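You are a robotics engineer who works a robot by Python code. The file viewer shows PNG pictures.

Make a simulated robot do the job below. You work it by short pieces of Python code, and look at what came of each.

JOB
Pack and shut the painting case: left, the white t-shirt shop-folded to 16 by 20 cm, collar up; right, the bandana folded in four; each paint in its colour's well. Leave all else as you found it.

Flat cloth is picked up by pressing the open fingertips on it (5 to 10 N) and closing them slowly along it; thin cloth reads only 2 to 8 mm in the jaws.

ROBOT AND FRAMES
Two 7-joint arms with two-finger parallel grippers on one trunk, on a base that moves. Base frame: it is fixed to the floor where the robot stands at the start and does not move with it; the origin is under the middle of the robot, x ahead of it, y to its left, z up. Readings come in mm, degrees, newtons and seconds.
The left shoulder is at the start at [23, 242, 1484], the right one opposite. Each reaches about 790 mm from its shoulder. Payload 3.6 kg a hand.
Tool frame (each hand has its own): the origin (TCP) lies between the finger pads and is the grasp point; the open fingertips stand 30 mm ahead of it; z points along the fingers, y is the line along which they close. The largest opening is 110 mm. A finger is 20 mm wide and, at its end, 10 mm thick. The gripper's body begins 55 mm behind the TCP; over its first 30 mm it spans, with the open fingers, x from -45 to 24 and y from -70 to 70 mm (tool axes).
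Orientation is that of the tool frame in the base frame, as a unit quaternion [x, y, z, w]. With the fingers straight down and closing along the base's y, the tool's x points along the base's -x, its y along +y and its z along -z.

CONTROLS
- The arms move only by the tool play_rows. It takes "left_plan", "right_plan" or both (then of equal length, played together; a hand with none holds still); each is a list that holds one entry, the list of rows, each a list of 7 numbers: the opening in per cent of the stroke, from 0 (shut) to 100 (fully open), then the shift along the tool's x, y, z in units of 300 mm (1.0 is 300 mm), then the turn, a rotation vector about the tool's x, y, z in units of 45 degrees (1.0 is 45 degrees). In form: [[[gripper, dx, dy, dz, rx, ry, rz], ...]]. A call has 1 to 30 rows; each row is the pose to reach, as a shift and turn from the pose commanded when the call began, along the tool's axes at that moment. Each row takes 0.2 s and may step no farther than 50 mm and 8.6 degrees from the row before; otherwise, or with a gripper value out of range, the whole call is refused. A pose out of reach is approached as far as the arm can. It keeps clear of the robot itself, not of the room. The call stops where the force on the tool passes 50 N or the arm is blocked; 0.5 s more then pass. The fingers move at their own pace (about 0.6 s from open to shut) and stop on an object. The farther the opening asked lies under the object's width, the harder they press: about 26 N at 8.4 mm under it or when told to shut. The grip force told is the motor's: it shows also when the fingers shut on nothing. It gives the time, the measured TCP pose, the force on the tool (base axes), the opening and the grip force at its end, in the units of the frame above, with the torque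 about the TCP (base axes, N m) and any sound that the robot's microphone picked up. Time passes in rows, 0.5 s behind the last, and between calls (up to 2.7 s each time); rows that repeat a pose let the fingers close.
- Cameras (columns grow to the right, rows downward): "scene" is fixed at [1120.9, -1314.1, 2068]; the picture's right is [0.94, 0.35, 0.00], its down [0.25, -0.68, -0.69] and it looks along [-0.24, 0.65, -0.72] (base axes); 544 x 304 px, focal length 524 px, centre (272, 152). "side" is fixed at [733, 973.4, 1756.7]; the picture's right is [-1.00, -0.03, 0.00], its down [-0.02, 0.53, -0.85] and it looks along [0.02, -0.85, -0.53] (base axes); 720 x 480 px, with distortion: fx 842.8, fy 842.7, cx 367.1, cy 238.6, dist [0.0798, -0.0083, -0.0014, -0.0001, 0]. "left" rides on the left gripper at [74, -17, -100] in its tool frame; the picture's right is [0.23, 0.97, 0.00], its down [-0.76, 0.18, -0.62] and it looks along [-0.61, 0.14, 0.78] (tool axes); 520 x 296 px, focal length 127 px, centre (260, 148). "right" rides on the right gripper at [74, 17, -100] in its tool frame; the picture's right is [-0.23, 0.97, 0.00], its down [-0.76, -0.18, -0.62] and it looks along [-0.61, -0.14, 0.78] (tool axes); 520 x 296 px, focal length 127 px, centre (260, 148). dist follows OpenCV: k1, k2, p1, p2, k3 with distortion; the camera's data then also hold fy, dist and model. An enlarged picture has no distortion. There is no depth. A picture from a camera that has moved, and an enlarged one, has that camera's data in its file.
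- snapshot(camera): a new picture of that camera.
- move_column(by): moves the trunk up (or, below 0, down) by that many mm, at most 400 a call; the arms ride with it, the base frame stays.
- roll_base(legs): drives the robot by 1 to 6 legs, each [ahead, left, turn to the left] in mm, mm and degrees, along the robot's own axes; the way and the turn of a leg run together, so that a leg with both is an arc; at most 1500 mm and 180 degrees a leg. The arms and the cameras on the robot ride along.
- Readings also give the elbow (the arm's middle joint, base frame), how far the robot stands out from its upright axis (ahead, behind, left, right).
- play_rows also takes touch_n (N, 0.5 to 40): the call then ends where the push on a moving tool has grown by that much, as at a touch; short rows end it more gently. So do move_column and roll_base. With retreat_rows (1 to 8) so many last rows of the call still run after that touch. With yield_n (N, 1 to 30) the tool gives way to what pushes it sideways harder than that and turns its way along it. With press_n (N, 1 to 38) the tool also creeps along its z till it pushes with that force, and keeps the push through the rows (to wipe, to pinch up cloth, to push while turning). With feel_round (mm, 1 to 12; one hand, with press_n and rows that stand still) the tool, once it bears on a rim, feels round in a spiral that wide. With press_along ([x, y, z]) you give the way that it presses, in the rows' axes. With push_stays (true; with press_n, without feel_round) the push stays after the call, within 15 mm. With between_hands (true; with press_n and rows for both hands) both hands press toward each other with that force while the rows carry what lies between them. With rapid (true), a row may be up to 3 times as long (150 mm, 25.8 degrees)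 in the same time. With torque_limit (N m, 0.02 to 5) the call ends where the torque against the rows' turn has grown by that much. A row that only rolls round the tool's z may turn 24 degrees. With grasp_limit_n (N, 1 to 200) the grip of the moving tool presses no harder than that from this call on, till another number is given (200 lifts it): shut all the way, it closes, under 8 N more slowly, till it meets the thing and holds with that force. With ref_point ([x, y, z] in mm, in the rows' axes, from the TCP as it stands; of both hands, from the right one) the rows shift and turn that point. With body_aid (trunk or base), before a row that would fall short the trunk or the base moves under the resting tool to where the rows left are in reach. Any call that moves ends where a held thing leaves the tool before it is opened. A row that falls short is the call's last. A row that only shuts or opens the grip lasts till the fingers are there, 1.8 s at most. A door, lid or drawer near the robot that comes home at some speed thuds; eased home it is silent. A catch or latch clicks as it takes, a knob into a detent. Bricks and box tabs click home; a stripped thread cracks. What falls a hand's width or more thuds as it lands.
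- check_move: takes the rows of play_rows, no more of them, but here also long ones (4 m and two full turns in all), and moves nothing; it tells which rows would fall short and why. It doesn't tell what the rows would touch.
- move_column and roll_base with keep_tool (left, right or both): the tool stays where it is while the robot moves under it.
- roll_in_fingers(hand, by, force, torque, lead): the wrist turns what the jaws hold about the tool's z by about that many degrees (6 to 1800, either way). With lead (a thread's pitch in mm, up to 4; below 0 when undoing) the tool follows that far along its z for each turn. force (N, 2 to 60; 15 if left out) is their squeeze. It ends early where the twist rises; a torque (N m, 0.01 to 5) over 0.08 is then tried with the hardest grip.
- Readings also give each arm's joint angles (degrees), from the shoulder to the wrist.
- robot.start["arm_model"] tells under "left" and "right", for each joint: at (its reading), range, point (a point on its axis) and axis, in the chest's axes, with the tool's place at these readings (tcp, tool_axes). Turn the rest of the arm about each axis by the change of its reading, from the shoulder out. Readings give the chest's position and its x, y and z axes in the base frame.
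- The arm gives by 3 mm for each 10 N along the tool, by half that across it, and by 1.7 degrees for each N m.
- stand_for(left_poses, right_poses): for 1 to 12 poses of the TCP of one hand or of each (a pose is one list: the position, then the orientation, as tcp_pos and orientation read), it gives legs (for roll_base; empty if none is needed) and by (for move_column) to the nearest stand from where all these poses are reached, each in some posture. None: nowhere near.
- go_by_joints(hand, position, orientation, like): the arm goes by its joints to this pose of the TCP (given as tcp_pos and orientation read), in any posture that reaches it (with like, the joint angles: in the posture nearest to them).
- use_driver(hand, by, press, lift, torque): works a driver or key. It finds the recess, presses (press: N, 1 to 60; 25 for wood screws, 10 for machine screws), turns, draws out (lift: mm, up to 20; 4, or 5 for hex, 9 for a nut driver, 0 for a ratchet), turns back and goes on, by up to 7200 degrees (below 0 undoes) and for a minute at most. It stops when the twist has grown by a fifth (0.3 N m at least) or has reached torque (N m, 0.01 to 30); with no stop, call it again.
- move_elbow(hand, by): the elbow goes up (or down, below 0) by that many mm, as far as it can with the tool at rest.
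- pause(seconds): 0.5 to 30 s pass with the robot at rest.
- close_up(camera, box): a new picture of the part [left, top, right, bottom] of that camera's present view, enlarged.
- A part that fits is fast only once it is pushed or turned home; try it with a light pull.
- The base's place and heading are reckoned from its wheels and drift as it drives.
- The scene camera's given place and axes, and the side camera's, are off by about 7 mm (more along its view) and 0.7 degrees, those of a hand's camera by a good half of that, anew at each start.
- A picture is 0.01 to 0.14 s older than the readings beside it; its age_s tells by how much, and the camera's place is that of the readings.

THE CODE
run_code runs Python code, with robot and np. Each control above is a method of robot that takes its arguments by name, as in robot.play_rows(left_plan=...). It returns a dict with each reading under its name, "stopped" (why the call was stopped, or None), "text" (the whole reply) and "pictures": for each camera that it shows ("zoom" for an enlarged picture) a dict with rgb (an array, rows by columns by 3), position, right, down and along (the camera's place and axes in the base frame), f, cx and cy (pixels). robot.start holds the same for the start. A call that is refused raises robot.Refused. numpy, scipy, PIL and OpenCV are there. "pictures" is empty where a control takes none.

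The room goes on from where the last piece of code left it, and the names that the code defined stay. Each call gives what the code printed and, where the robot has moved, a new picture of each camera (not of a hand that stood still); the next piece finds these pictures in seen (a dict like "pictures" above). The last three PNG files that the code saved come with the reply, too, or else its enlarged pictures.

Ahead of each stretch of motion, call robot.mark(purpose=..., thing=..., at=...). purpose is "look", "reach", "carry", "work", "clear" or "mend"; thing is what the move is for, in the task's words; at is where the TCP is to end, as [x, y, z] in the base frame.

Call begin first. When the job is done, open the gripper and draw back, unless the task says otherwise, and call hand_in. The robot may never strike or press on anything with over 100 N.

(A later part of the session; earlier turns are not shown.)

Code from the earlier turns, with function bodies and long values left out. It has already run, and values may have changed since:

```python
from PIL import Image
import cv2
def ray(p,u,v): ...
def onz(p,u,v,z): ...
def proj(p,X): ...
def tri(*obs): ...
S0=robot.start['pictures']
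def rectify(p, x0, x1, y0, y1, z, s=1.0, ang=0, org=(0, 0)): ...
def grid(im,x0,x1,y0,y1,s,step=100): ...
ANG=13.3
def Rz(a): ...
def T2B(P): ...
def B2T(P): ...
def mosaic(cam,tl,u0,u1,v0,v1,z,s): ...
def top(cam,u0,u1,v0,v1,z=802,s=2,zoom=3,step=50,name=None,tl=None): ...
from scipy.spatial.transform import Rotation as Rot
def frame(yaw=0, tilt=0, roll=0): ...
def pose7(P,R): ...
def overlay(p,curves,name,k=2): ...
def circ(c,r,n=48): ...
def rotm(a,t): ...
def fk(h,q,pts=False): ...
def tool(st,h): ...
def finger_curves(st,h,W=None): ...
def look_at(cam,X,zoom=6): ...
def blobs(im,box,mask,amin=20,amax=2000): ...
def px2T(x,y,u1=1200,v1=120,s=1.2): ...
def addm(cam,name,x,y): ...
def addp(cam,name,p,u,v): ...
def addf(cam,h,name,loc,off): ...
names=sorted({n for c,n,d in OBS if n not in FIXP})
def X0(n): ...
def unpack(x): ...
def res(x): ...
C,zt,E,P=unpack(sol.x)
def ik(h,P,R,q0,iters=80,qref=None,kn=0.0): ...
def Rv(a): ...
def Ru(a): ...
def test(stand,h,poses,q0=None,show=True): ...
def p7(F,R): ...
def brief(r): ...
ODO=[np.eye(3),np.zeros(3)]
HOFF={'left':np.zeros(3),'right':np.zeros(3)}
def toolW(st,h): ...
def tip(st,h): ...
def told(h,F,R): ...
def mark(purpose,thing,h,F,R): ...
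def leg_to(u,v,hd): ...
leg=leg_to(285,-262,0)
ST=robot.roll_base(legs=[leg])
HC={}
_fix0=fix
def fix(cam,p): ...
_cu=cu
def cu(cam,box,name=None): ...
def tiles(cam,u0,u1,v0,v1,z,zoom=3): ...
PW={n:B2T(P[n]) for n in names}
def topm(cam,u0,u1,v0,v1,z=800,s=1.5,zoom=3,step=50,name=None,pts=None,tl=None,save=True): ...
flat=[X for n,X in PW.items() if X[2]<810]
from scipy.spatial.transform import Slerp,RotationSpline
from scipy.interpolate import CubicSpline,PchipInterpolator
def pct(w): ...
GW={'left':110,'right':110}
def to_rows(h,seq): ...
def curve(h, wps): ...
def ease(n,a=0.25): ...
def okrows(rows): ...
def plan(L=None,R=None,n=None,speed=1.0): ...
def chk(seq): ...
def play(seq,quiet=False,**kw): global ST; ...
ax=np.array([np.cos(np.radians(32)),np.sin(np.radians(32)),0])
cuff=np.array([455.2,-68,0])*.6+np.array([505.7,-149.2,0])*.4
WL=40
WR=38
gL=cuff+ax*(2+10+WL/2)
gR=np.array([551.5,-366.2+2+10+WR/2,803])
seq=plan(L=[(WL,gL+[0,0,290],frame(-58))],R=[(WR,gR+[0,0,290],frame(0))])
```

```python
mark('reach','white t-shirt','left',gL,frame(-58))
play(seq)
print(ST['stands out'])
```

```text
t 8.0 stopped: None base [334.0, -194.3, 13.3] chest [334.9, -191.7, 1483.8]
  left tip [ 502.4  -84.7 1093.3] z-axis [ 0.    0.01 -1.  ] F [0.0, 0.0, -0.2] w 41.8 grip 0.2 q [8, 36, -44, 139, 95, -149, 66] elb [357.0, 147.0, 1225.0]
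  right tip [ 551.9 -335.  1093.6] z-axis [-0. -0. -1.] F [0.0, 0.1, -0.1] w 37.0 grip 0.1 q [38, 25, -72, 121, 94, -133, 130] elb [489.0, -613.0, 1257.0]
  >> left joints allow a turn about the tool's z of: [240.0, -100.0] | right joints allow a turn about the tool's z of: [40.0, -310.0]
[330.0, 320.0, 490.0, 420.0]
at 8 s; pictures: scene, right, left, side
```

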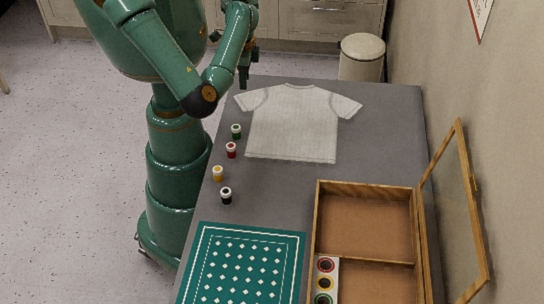

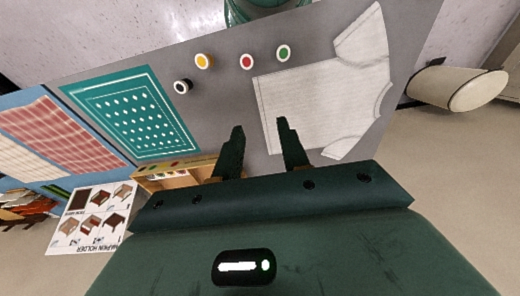

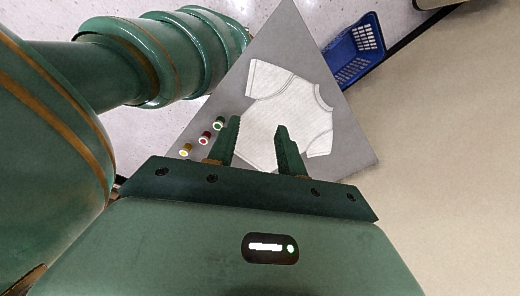

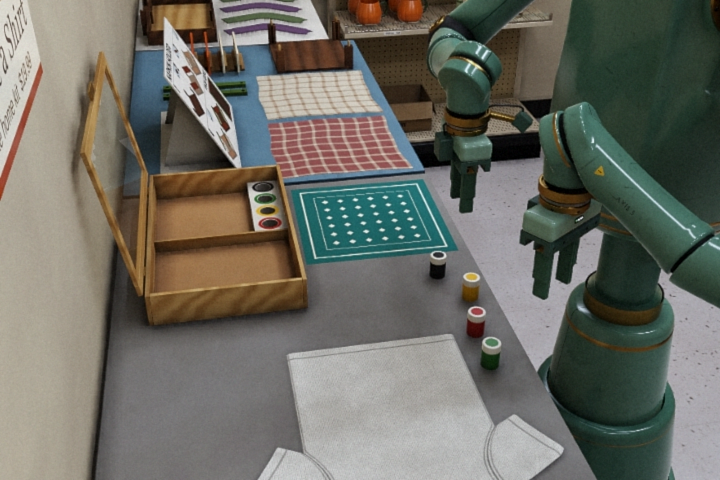

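```python
imR2,TR2,_=topm('right',400,1000,-1000,120,800,1.2,zoom=3,pts=flat,step=100,save=False)
imL2,TL2,_=topm('left',400,1000,-700,120,802,1.2,zoom=3,pts=flat,step=100,save=False)
ST=robot.move_column(by=-250);brief(ST)
a=topm('right',460,660,-460,-220,802,3,zoom=2,pts=flat+[gR],step=20,save=False)[2]
b=topm('left',420,620,-220,20,802,3,zoom=2,pts=flat+[gL],step=20,save=False)[2]
Image.fromarray(np.hstack([b,a])).save('a.png')
```

```text
t 11.8 stopped: None base [334.0, -194.3, 13.3] chest [370.3, -183.2, 1233.7]
  left tip [503.4 -84.5 842.6] z-axis [-0.01  0.01 -1.  ] F [0.2, 0.1, 0.2] w 41.8 grip 0.1 q [47, 50, -87, 144, 82, -116, 71] elb [486.0, 199.0, 1066.0]
  right tip [ 551.8 -334.8  844.1] z-axis [-0.01  0.   -1.  ] F [0.0, -0.2, -0.4] w 37.0 grip 0.2 q [68, 27, -100, 127, 90, -106, 136] elb [591.0, -622.0, 1090.0]
at 12 s; pictures: scene, right, left, side, a.png
```

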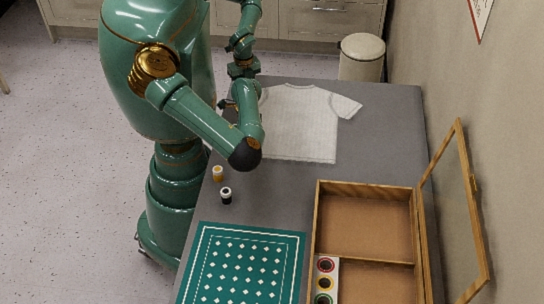

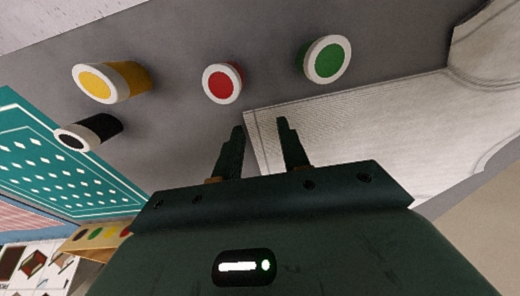

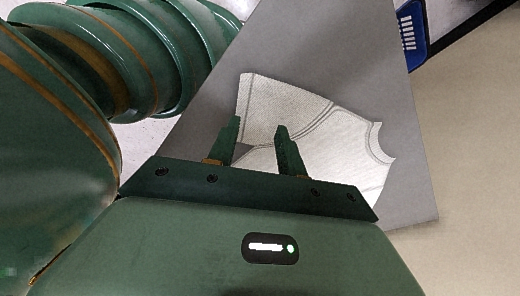

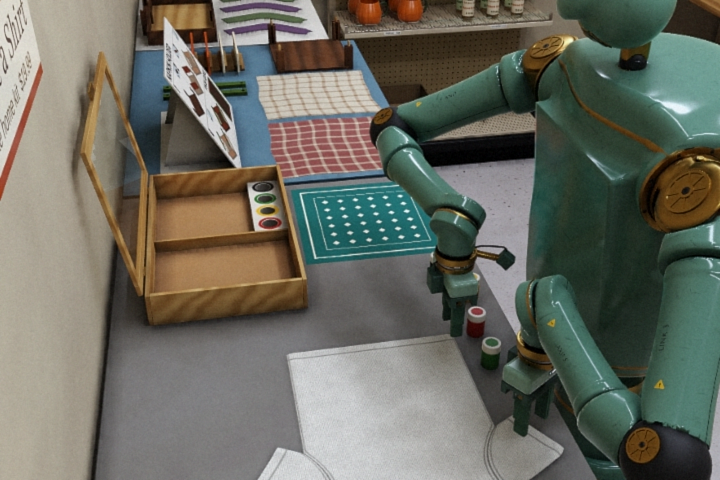

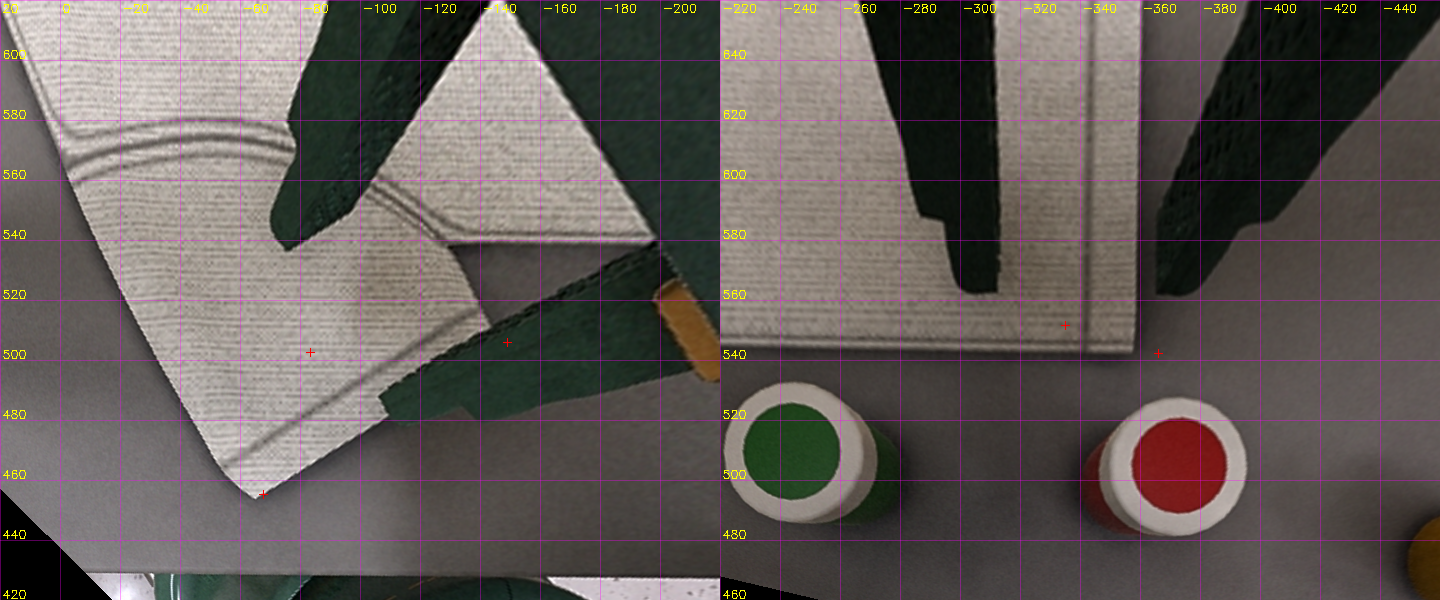

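```python
HOFF['right']=HOFF['right']+T2B([0,-7,0]);HOFF['left']=HOFF['left']+T2B([1,-3,0])
print(ST['chest axes'])
seq=plan(L=[(WL,gL+[0,0,6],frame(-58))],R=[(WR,gR+[0,0,6],frame(0))],n=4)
play(seq)
def hold(hs,n): return {h:[(GW[h],*tip(ST,h))]*n for h in hs}
play(hold(['left','right'],5),press_n=7)
p=cu('left',[190,80,330,180]);p=cu('right',[190,80,330,180])
```

```text
[[0.968, 0.2264, -0.1085], [-0.2277, 0.9737, 0.0], [0.1057, 0.0248, 0.9941]]
t 13.1 stopped: None base [334.0, -194.3, 13.3] chest [370.6, -183.0, 1233.7]
  left tip [503.3 -83.8 808.3] z-axis [ 0.01 -0.   -1.  ] F [0.4, 0.2, -0.2] w 41.8 grip 0.1 q [42, 51, -87, 139, 72, -109, 64] elb [467.0, 203.0, 1056.0]
  right tip [ 552.5 -335.8  808.5] z-axis [ 0. -0. -1.] F [-0.2, 0.0, 0.1] w 37.0 grip 0.1 q [63, 26, -101, 122, 83, -103, 132] elb [580.0, -615.0, 1067.0]
  >> left joints allow a turn about the tool's z of: [260.0, -110.0] | right joints allow a turn about the tool's z of: [40.0, -310.0]
t 14.3 stopped: None base [334.0, -194.3, 13.3] chest [370.0, -183.3, 1233.8]
  left tip [502.4 -84.2 800.8] z-axis [ 0. -0. -1.] F [-1.4, 0.3, 7.1] w 38.9 grip 0.2 q [41, 51, -87, 138, 71, -107, 63] elb [465.0, 202.0, 1053.0]
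  right tip [ 552.4 -335.8  807. ] z-axis [ 0.01  0.   -1.  ] F [-0.2, -0.9, 6.4] w 37.0 grip 0.0 q [63, 26, -101, 121, 83, -103, 132] elb [580.0, -615.0, 1066.0]
  >> left joints allow a turn about the tool's z of: [260.0, -110.0] | right joints allow a turn about the tool's z of: [40.0, -310.0]
at 14 s; pictures: scene, right, left, side, 110_zoom.png, 111_zoom.png
```

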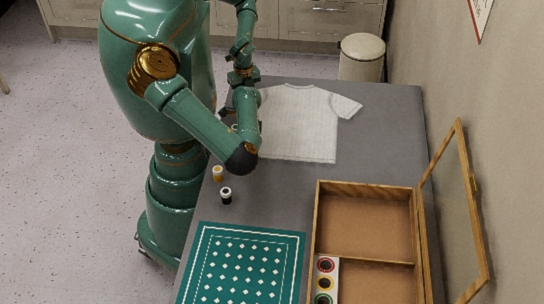

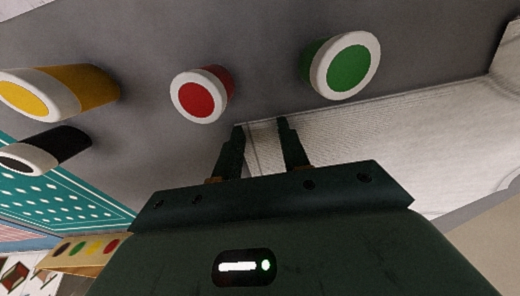

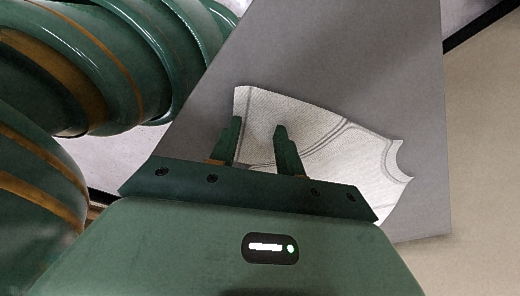

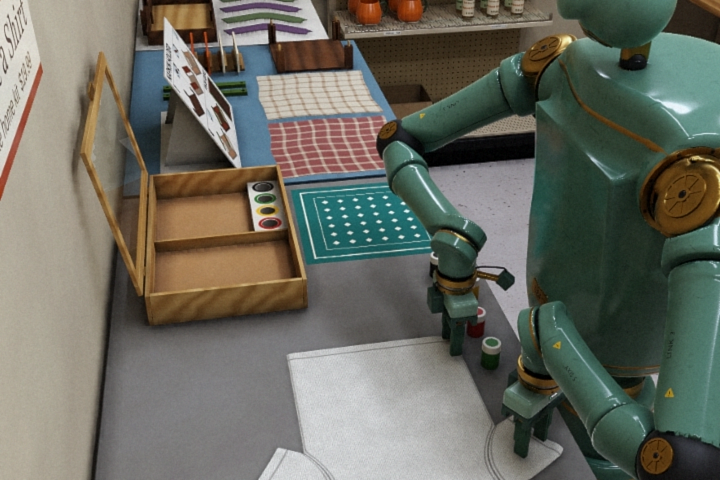

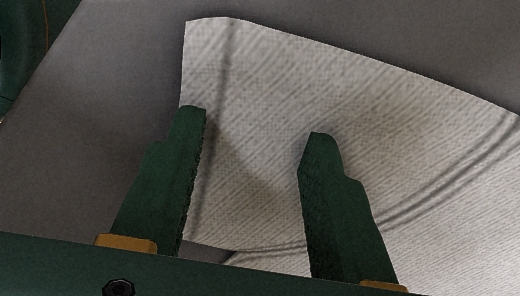

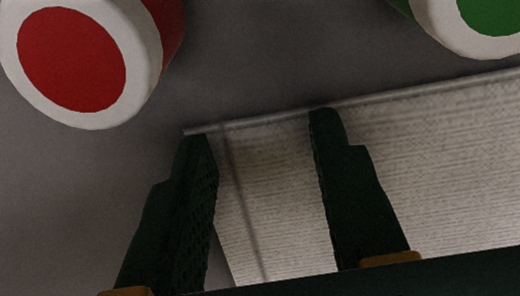

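```python
HOFF['right']=HOFF['right']+[0,0,-6]
def pinch_seq(spec,n=7,tail=2,wend=5):
    seq={}
    for h,d in spec.items():
        F,R=tip(ST,h);w0=ST[h+'_gripper_width'];ws=list(np.linspace(w0,0,n+1)[1:])+[0]*tail
        seq[h]=[(w,F+np.array(d,float)*(w0-max(w,wend))/2,R) for w in ws]
    return seq
mark('work','white t-shirt','left',gL+ax*17,frame(-58))
play(pinch_seq({'left':ax,'right':[0,1,0]}),press_n=7)
p=cu('left',[190,80,330,180]);p=cu('right',[190,80,330,180]);p=cu('side',[400,300,600,480])
```

```text
t 21.1 stopped: None base [334.0, -194.3, 13.3] chest [370.0, -183.6, 1233.7]
  left tip [516.4 -75.3 800.9] z-axis [ 0.01 -0.01 -1.  ] F [-1.2, -1.4, 6.9] w 5.5 grip 3.2 q [42, 53, -86, 137, 72, -104, 59] elb [464.0, 209.0, 1062.0]
  right tip [ 552.  -320.5  801.1] z-axis [ 0.01 -0.   -1.  ] F [0.3, -2.1, 6.9] w 5.1 grip 2.9 q [63, 22, -102, 120, 84, -104, 134] elb [585.0, -599.0, 1064.0]
  >> left joints allow a turn about the tool's z of: [240.0, -120.0] | right joints allow a turn about the tool's z of: [40.0, -310.0]
at 21 s; pictures: scene, right, left, side, 114_zoom.png, 115_zoom.png, 116_zoom.png
```

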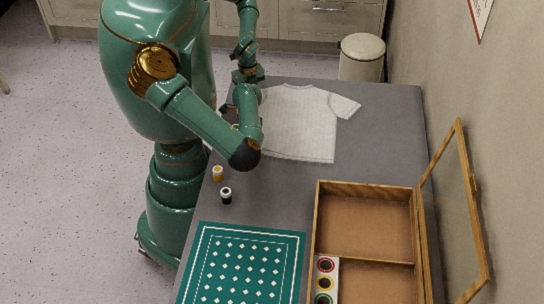

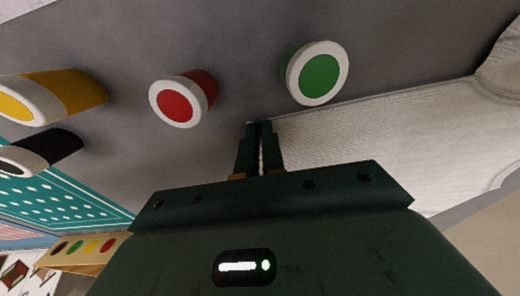

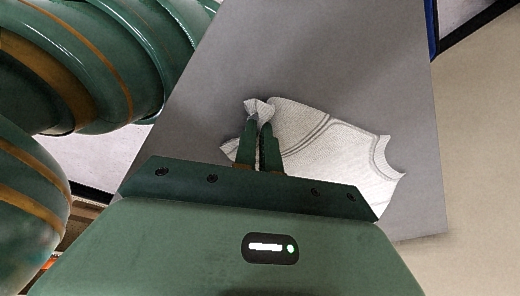

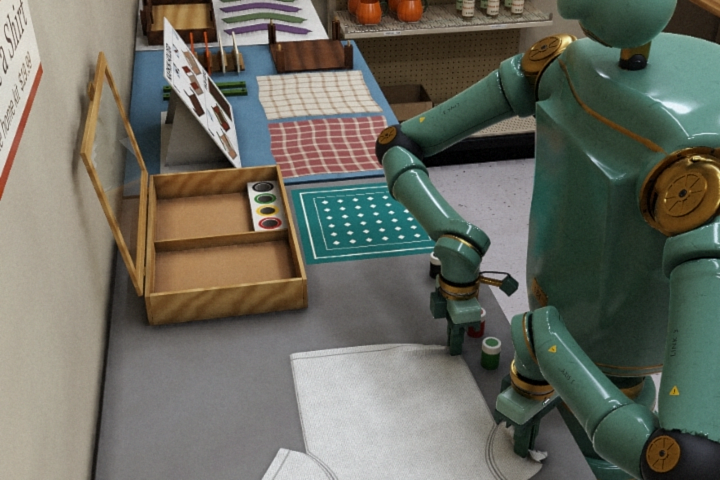

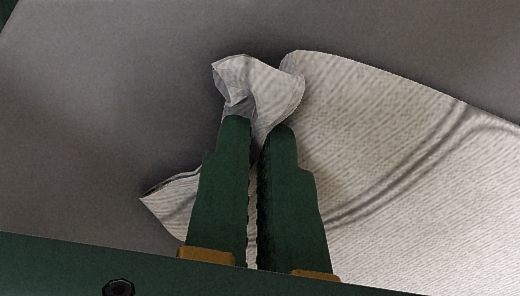

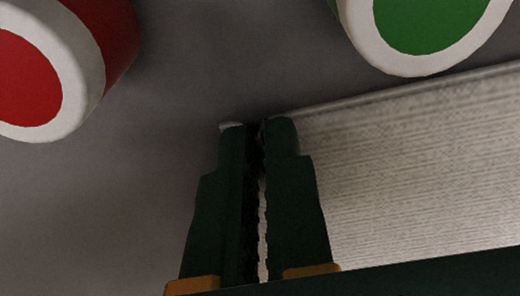

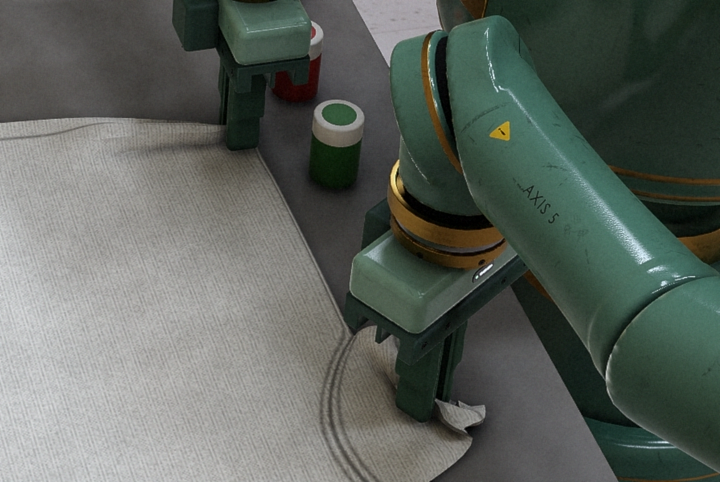

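```python
print(ST['text'])
a=topm('scene',430,960,-420,80,802,1.4,zoom=4,pts=flat,step=50,save=False)[2]
b=topm('side',430,960,-420,80,802,1.4,zoom=3,pts=flat,step=50,save=False)[2]
Image.fromarray(np.hstack([a,b])).save('a.png')
```

```text
time: 21.1
left_tcp_pos: [515.8, 44.0, 833.0]
left_orientation: [0.382, 0.924, -0.001, 0.005]
left_contact_force: [-1.2, -1.4, 6.9]
left_mean force: [-1.27, -1.44, 6.83]
left_torque: [-0.05, 0.08, 0.01]
left_gripper_width: 5.5
left_finger_force: 3.2
left_joint angles: [42.2, 52.8, -85.9, 136.8, 71.7, -104.4, 59.0]
left_elbow: [403.8, 310.0, 1062.0]
right_tcp_pos: [609.0, -179.2, 834.4]
right_orientation: [-0.117, 0.993, 0.0, 0.005]
right_contact_force: [0.3, -2.1, 6.9]
right_mean force: [0.28, -2.02, 6.78]
right_torque: [-0.04, -0.04, -0.01]
right_gripper_width: 5.1
right_finger_force: 2.9
right_joint angles: [63.3, 22.4, -101.5, 119.5, 83.7, -103.9, 134.1]
right_elbow: [707.0, -447.9, 1064.0]
left joints allow a turn about the tool's z of: [240.0, -120.0]
right joints allow a turn about the tool's z of: [40.0, -310.0]
trunk travel left (down, up): [-347.0, 416.0]
robot x, y, heading: [334.0, -194.3, 13.3]
stands out: [380.0, 320.0, 540.0, 400.0]
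chest position: [370.0, -183.6, 1233.7]
chest axes: [[0.968, 0.2264, -0.1082], [-0.2277, 0.9737, 0.0003], [0.1054, 0.0243, 0.9941]]
at 21 s; pictures: a.png
```

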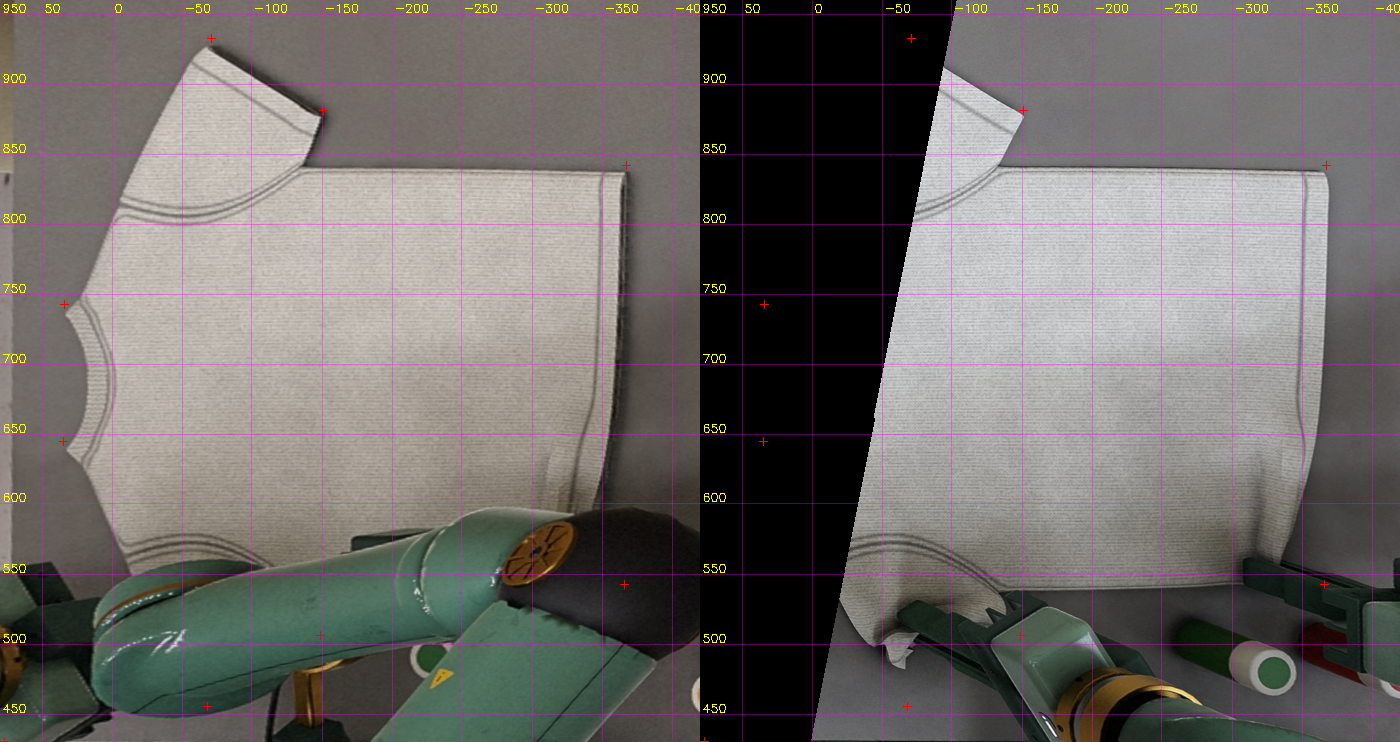

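```python
def fold_fn(h,Fend,H,turn,axisfn=Rv):
    F0,R0=tip(ST,h);Fend=np.array(Fend,float)
    def f(s):
        k=(1-np.cos(np.pi*s))/2*.7+.3*s
        return (0,F0+(Fend-F0)*k+[0,0,H*np.sin(np.pi*s)],axisfn(turn*s)@R0)
    return f
fL=fold_fn('left',[700,-75,813],76,-40);fR=fold_fn('right',[666,-322,813],46,-50)
ss=np.linspace(0,1,17)[1:]
r=chk({'left':[fL(s) for s in ss],'right':[fR(s) for s in ss]})
if 'every row' in r['text']:
    mark('work','white t-shirt','left',*fL(1)[1:])
    play({'left':[fL(s) for s in ss[:9]],'right':[fR(s) for s in ss[:9]]})
    p=cu('side',[260,260,620,480]);p=cu('scene',[210,60,380,180])
```

```text
16 rows: every row is in reach
t 23.5 stopped: None base [334.0, -194.3, 13.3] chest [370.5, -183.1, 1233.7]
  left tip [625.5 -74.5 879.7] z-axis [-0.38 -0.01 -0.93] F [0.3, -0.6, -1.1] w 3.7 grip 26.1 q [67, 44, -81, 109, 126, -117, 46] elb [556.0, 173.0, 1117.0]
  right tip [ 619.5 -320.1  850.6] z-axis [-0.47 -0.   -0.89] F [-0.2, 0.1, -0.2] w 3.3 grip 25.9 q [72, 18, -92, 90, 128, -108, 106] elb [616.0, -577.0, 1107.0]
  >> left joints allow a turn about the tool's z of: [240.0, -160.0] | right joints allow a turn about the tool's z of: [110.0, -310.0]
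at 24 s; pictures: scene, right, left, side, 128_zoom.png, 129_zoom.png
```

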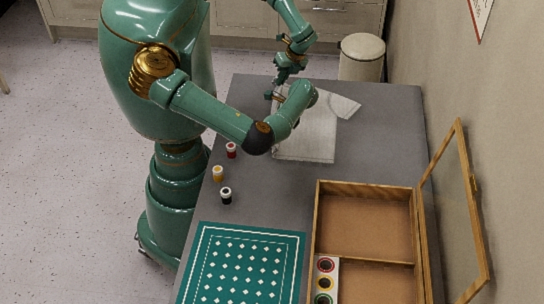

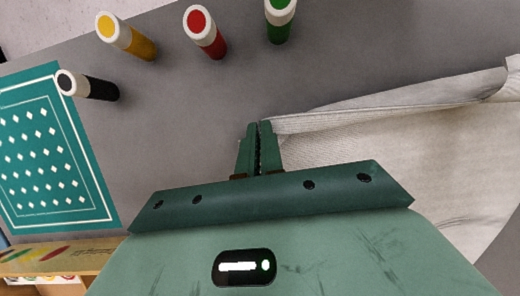

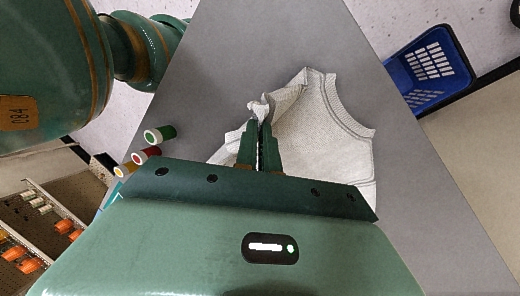

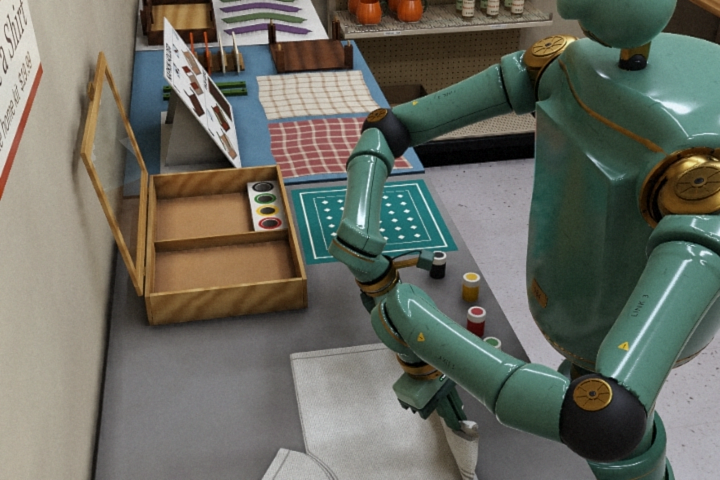

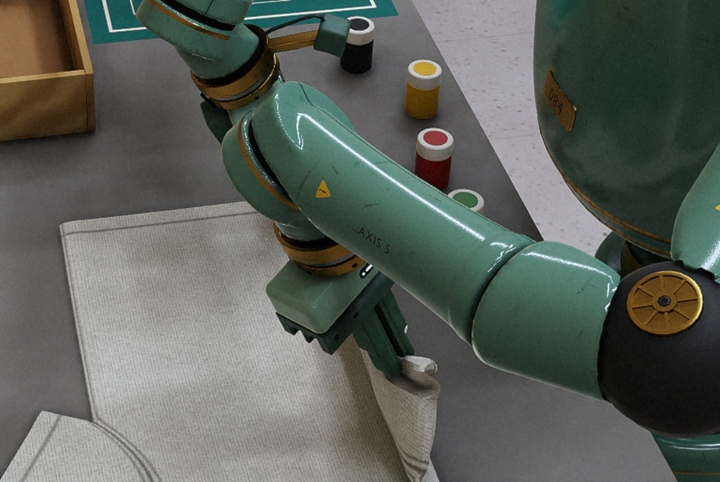

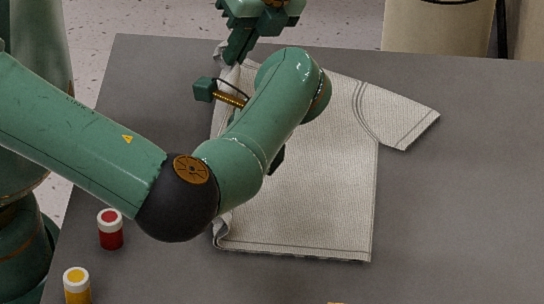

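```python
play({'left':[fL(s) for s in ss[9:]],'right':[fR(s) for s in ss[9:]]})
def two(u0=430,u1=960,v0=-420,v1=80,z=805,s=1.4,pts=None,step=50,cams=('scene','side'),name='a.png'):
    ims=[topm(c,u0,u1,v0,v1,z,s,zoom={'scene':4,'side':3}.get(c,2),pts=pts,step=step,save=False)[2] for c in cams]
    Image.fromarray(np.hstack(ims)).save(name)
two(pts=flat)
two(u0=540,u1=860,cams=('left','right'),name='b.png')
```

```text
t 25.5 stopped: None base [334.0, -194.4, 13.3] chest [370.3, -183.0, 1233.8]
  left tip [699.5 -74.8 812.3] z-axis [-0.64 -0.   -0.77] F [1.1, -1.2, -0.8] w 3.7 grip 25.9 q [67, 21, -84, 56, 140, -130, 24] elb [603.0, 63.0, 1087.0]
  right tip [ 665.9 -322.   813.4] z-axis [-0.76 -0.   -0.65] F [-0.5, -0.8, 5.7] w 3.3 grip 26.2 q [68, -5, -94, 28, 156, -135, 85] elb [608.0, -448.0, 1086.0]
  >> left joints allow a turn about the tool's z of: [220.0, -170.0] | right joints allow a turn about the tool's z of: [90.0, -280.0]
at 25 s; pictures: scene, right, left, side, a.png, b.png
```

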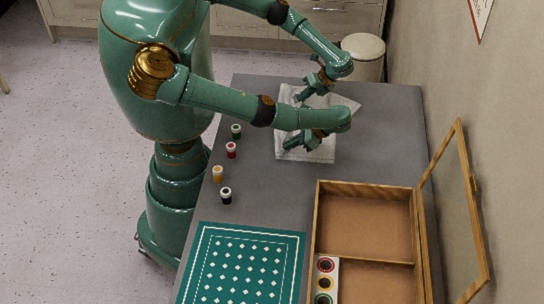

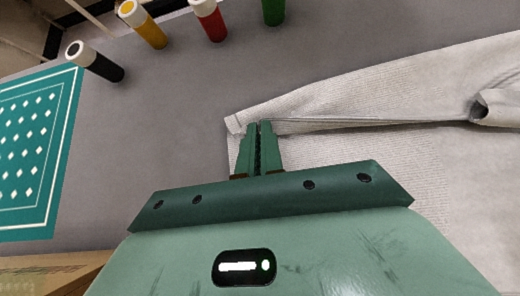

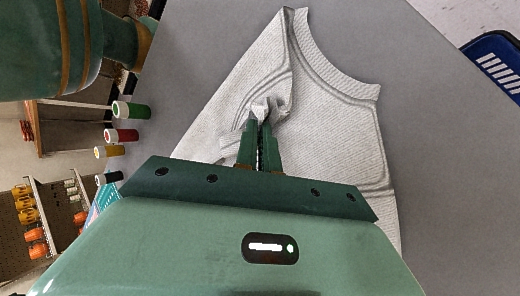

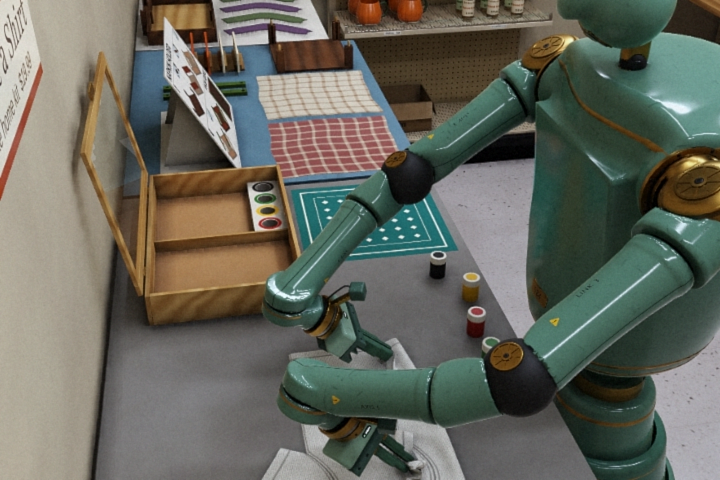

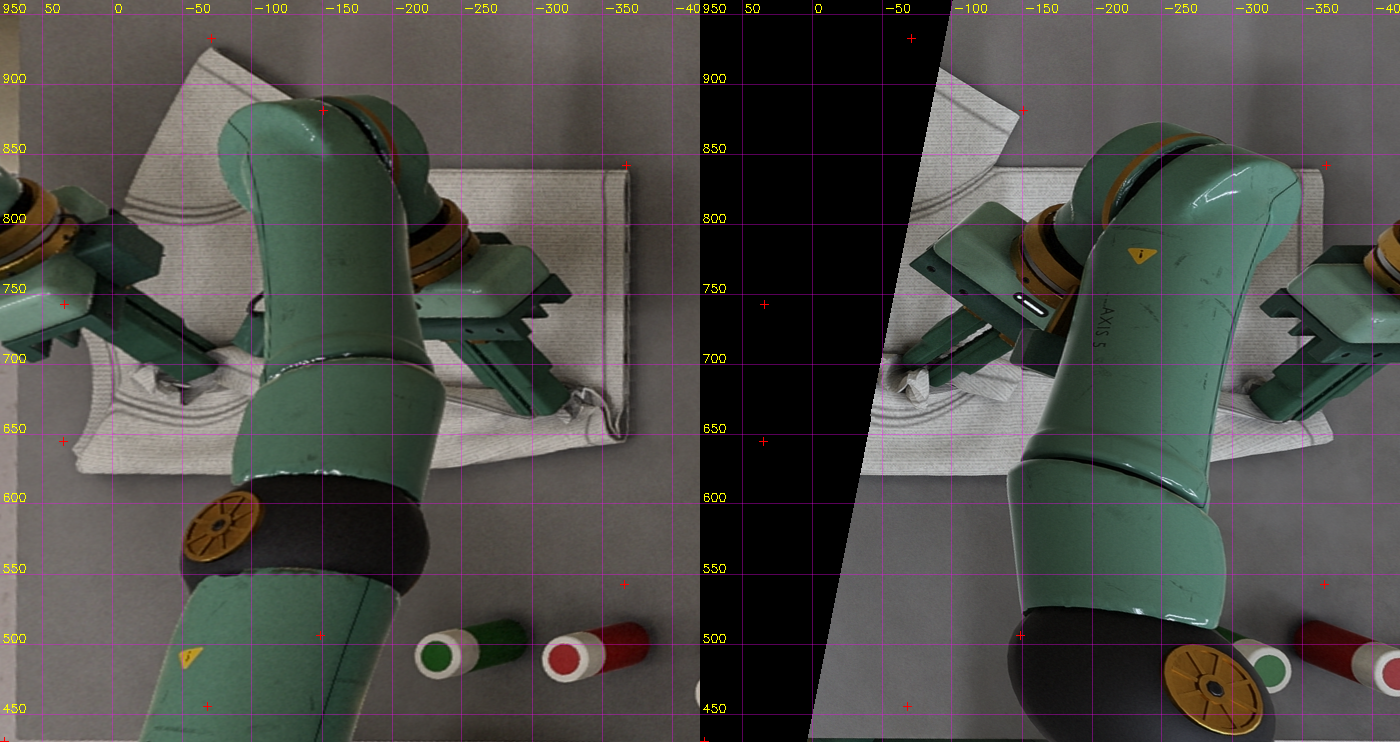

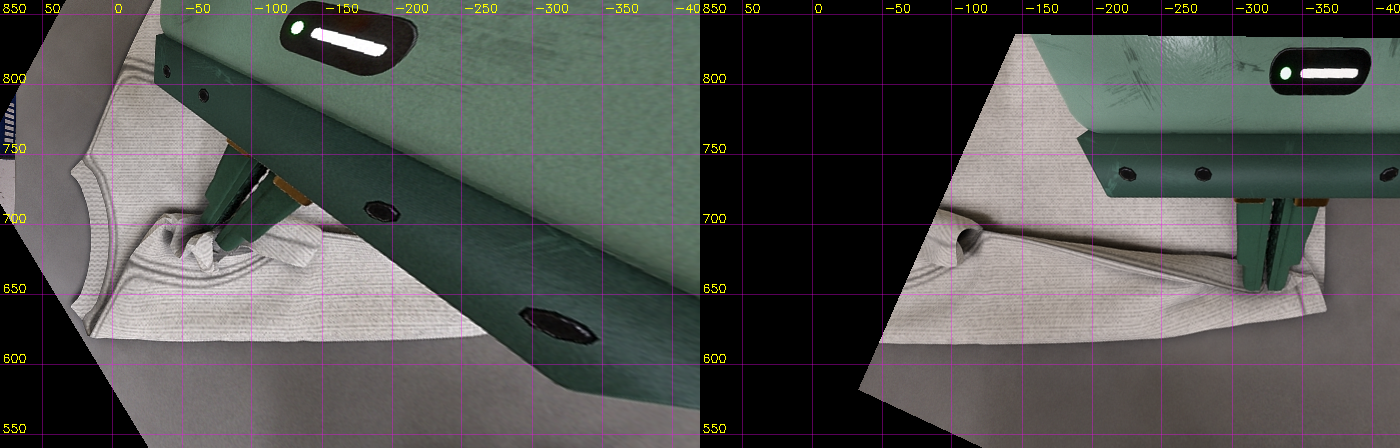

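```python
p=cu('scene',[262,125,342,170]);p=cu('right',[200,85,320,165]);p=cu('side',[355,410,475,480])
```

```text
at 25 s; pictures: 153_zoom.png, 154_zoom.png, 155_zoom.png
```

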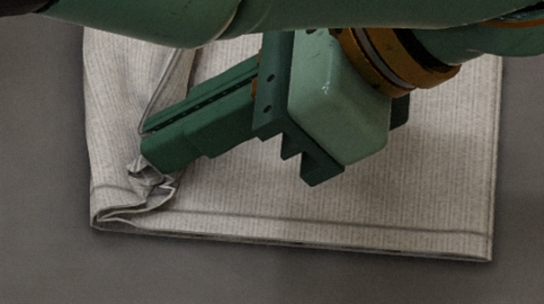

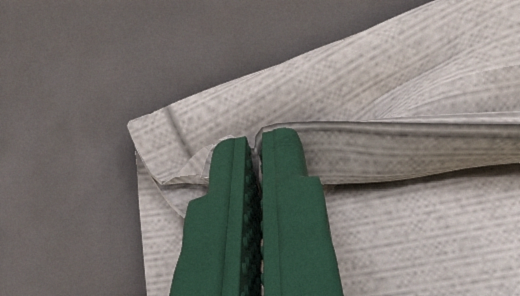

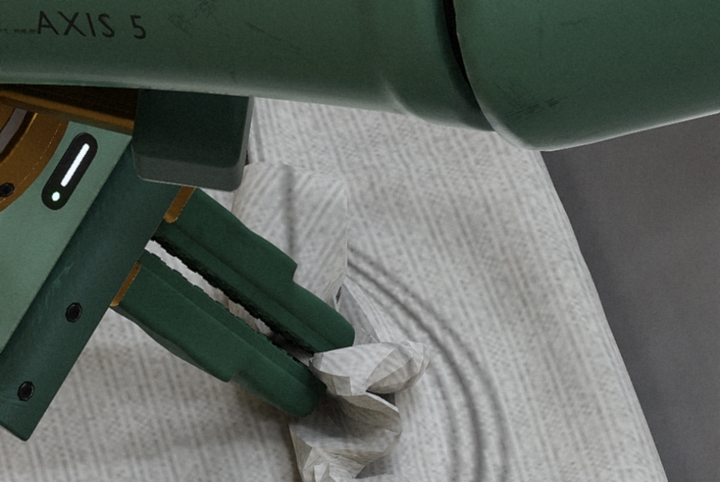

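```python
FL,RL=tip(ST,'left');FR,RR=tip(ST,'right')
seq={'left':[(12,FL+[2,0,2],RL),(24,FL+[6,0,5],RL),(30,FL+[14,0,6],Rv(3)@RL),(30,FL+[28,0,5],Rv(7)@RL),(30,FL+[45,0,5],Rv(12)@RL),(30,FL+[62,0,10],Rv(17)@RL),(30,FL+[76,0,24],Rv(21)@RL),(30,FL+[84,0,40],Rv(23)@RL)],
     'right':[(14,FR+[0,-3,1],RR),(28,FR+[0,-9,2],RR),(38,FR+[3,-14,3],Rv(3)@RR),(38,FR+[12,-14,4],Rv(7)@RR),(38,FR+[26,-14,6],Rv(12)@RR),(38,FR+[42,-14,14],Rv(17)@RR),(38,FR+[55,-14,28],Rv(22)@RR),(38,FR+[62,-14,42],Rv(25)@RR)]}
r=chk(seq)
if 'every row' in r['text']:
    mark('clear','white t-shirt','left',*seq['left'][-1][1:]);play(seq)
    two(pts=flat);two(u0=540,u1=860,cams=('left','right'),name='b.png')
```

```text
8 rows: every row is in reach
t 27.5 stopped: None base [334.0, -194.3, 13.3] chest [370.8, -182.8, 1233.6]
  left tip [784.1 -74.4 851.8] z-axis [-0.29 -0.01 -0.96] F [0.3, -0.3, -0.8] w 30.4 grip 0.0 q [70, 26, -75, 67, 118, -118, 21] elb [606.0, 87.0, 1109.0]
  right tip [ 728.6 -336.8  853.9] z-axis [-0.42 -0.01 -0.91] F [0.0, 0.1, -0.1] w 38.3 grip 0.1 q [74, 11, -86, 63, 129, -117, 91] elb [627.0, -539.0, 1117.0]
  >> left joints allow a turn about the tool's z of: [210.0, -160.0] | right joints allow a turn about the tool's z of: [110.0, -290.0]
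at 27 s; pictures: scene, right, left, side, a.png, b.png
```

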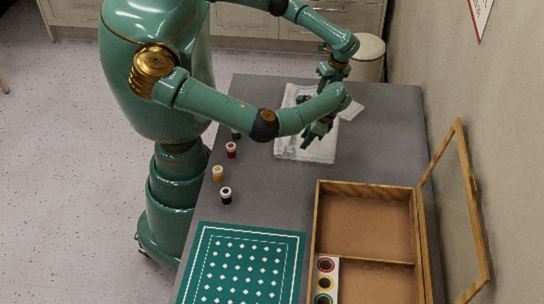

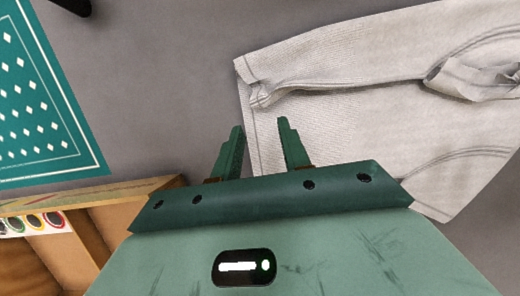

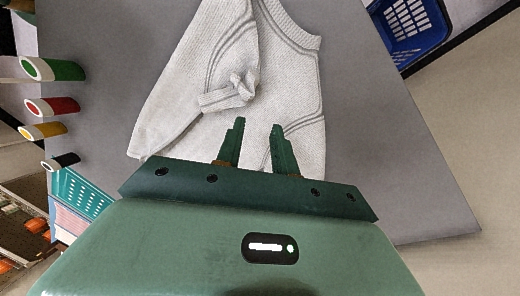

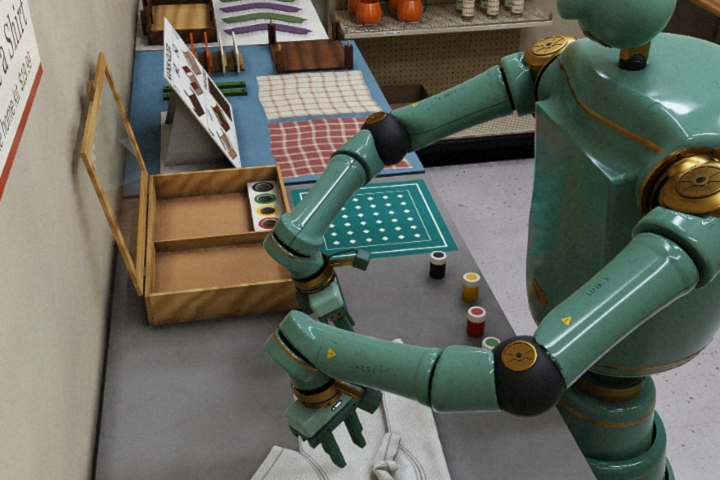

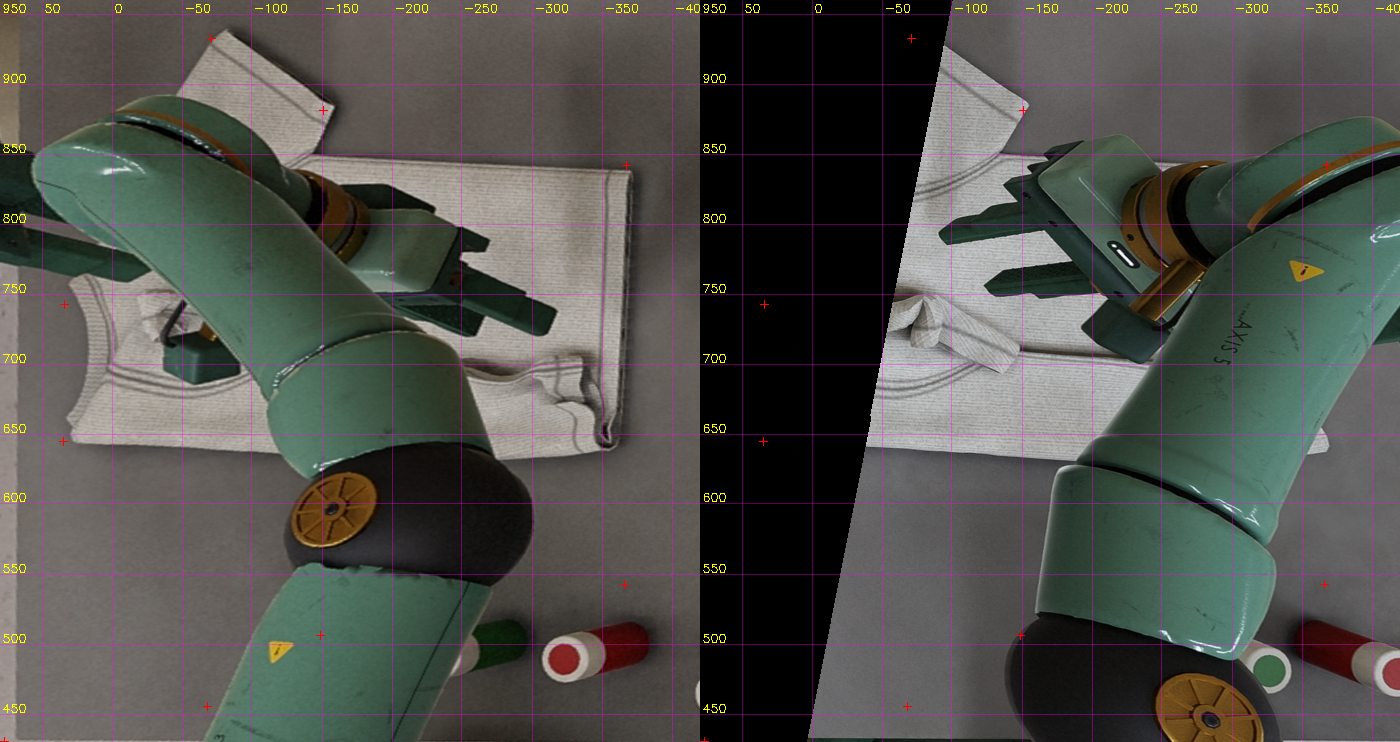

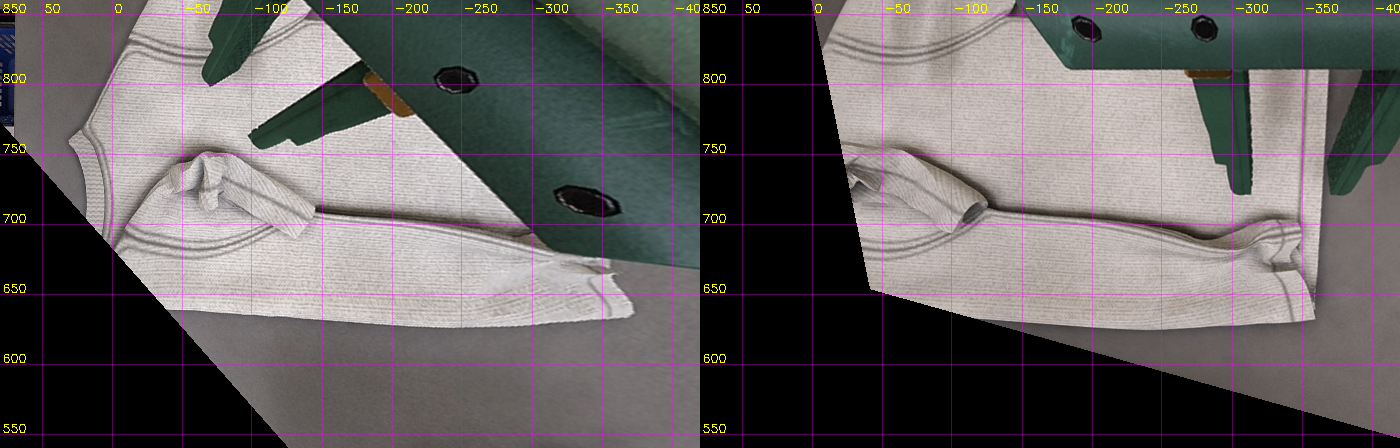

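```python
p=cu('left',[180,45,290,125]);p=cu('right',[225,45,325,125]);p=cu('side',[340,410,460,480])
```

```text
at 27 s; pictures: 175_zoom.png, 176_zoom.png, 177_zoom.png
```

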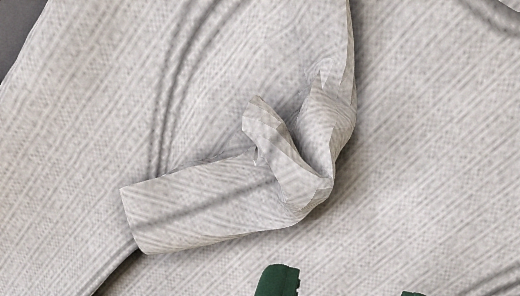

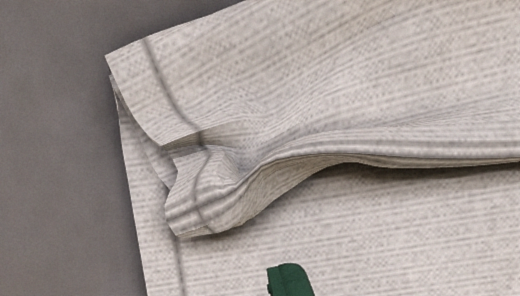

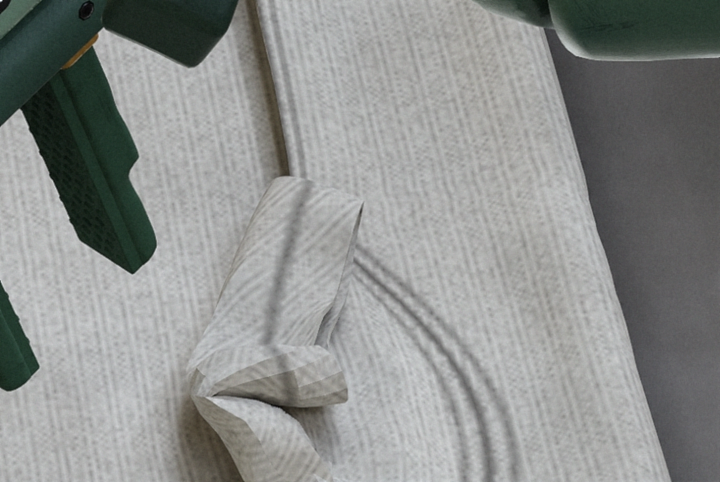

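```python
p=cu('scene',[258,125,348,170]);p=cu('right',[400,10,520,120]);p=cu('scene',[262,72,352,122])
```

```text
at 27 s; pictures: 178_zoom.png, 179_zoom.png, 180_zoom.png
```

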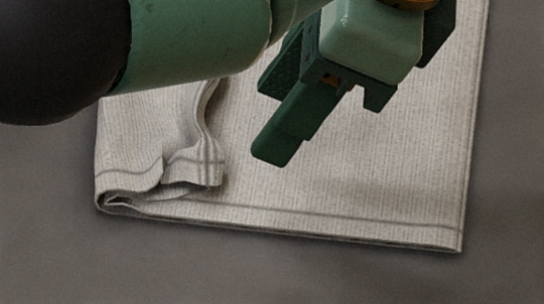

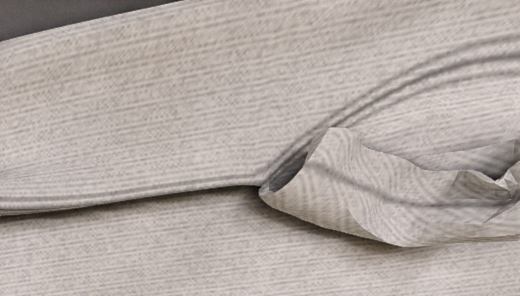

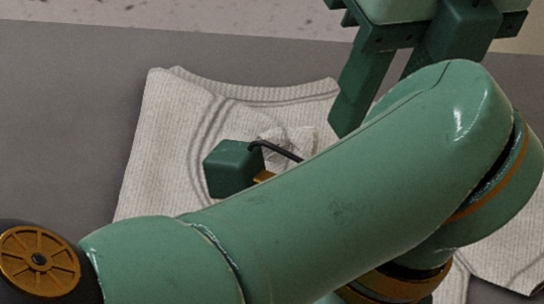

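```python
pl=fix('left',cu('left',[180,45,290,125]));ps=fix('side',cu('side',[340,410,460,480]));pr=fix('right',cu('right',[225,45,325,125]));pc=fix('scene',cu('scene',[258,125,348,170]))
def triT(*o):
    X,e=tri(*o);return B2T(X).round(1),e
print('tip',triT((pl,253,97),(ps,347,390)))
print('knot',triT((pl,330,180),(ps,196,396)))
print('cuff low',triT((pl,120,187),(ps,364,202)))
print('cuff low2',triT((pl,143,254),(ps,277,178)))
print('hem flap corner',triT((pr,175,236),(pc,222,185)))
print('hem pleat',triT((pr,161,147),(pc,160,184)))
print('hem fold',triT((pr,105,56),(pc,95,200)))
im=topm('scene',600,960,-420,80,803,2.4,zoom=5,step=20,name='a.png')
```

```text
tip (array([714.9, -61. , 820. ]), [0.5, 0.5])
knot (array([752.4, -57.8, 829.2]), [1.2, 1.2])
cuff low (array([ 696.5, -121.1,  820.3]), [0.4, 0.4])
cuff low2 (array([ 714.8, -140. ,  813.4]), [0.2, 0.2])
hem flap corner (array([ 704.4, -345.8,  816.8]), [2.6, 2.6])
hem pleat (array([ 671.3, -344.8,  813.1]), [1.8, 1.8])
hem fold (array([ 637. , -358.4,  811.4]), [2.0, 2.0])
at 27 s; pictures: a.png
```

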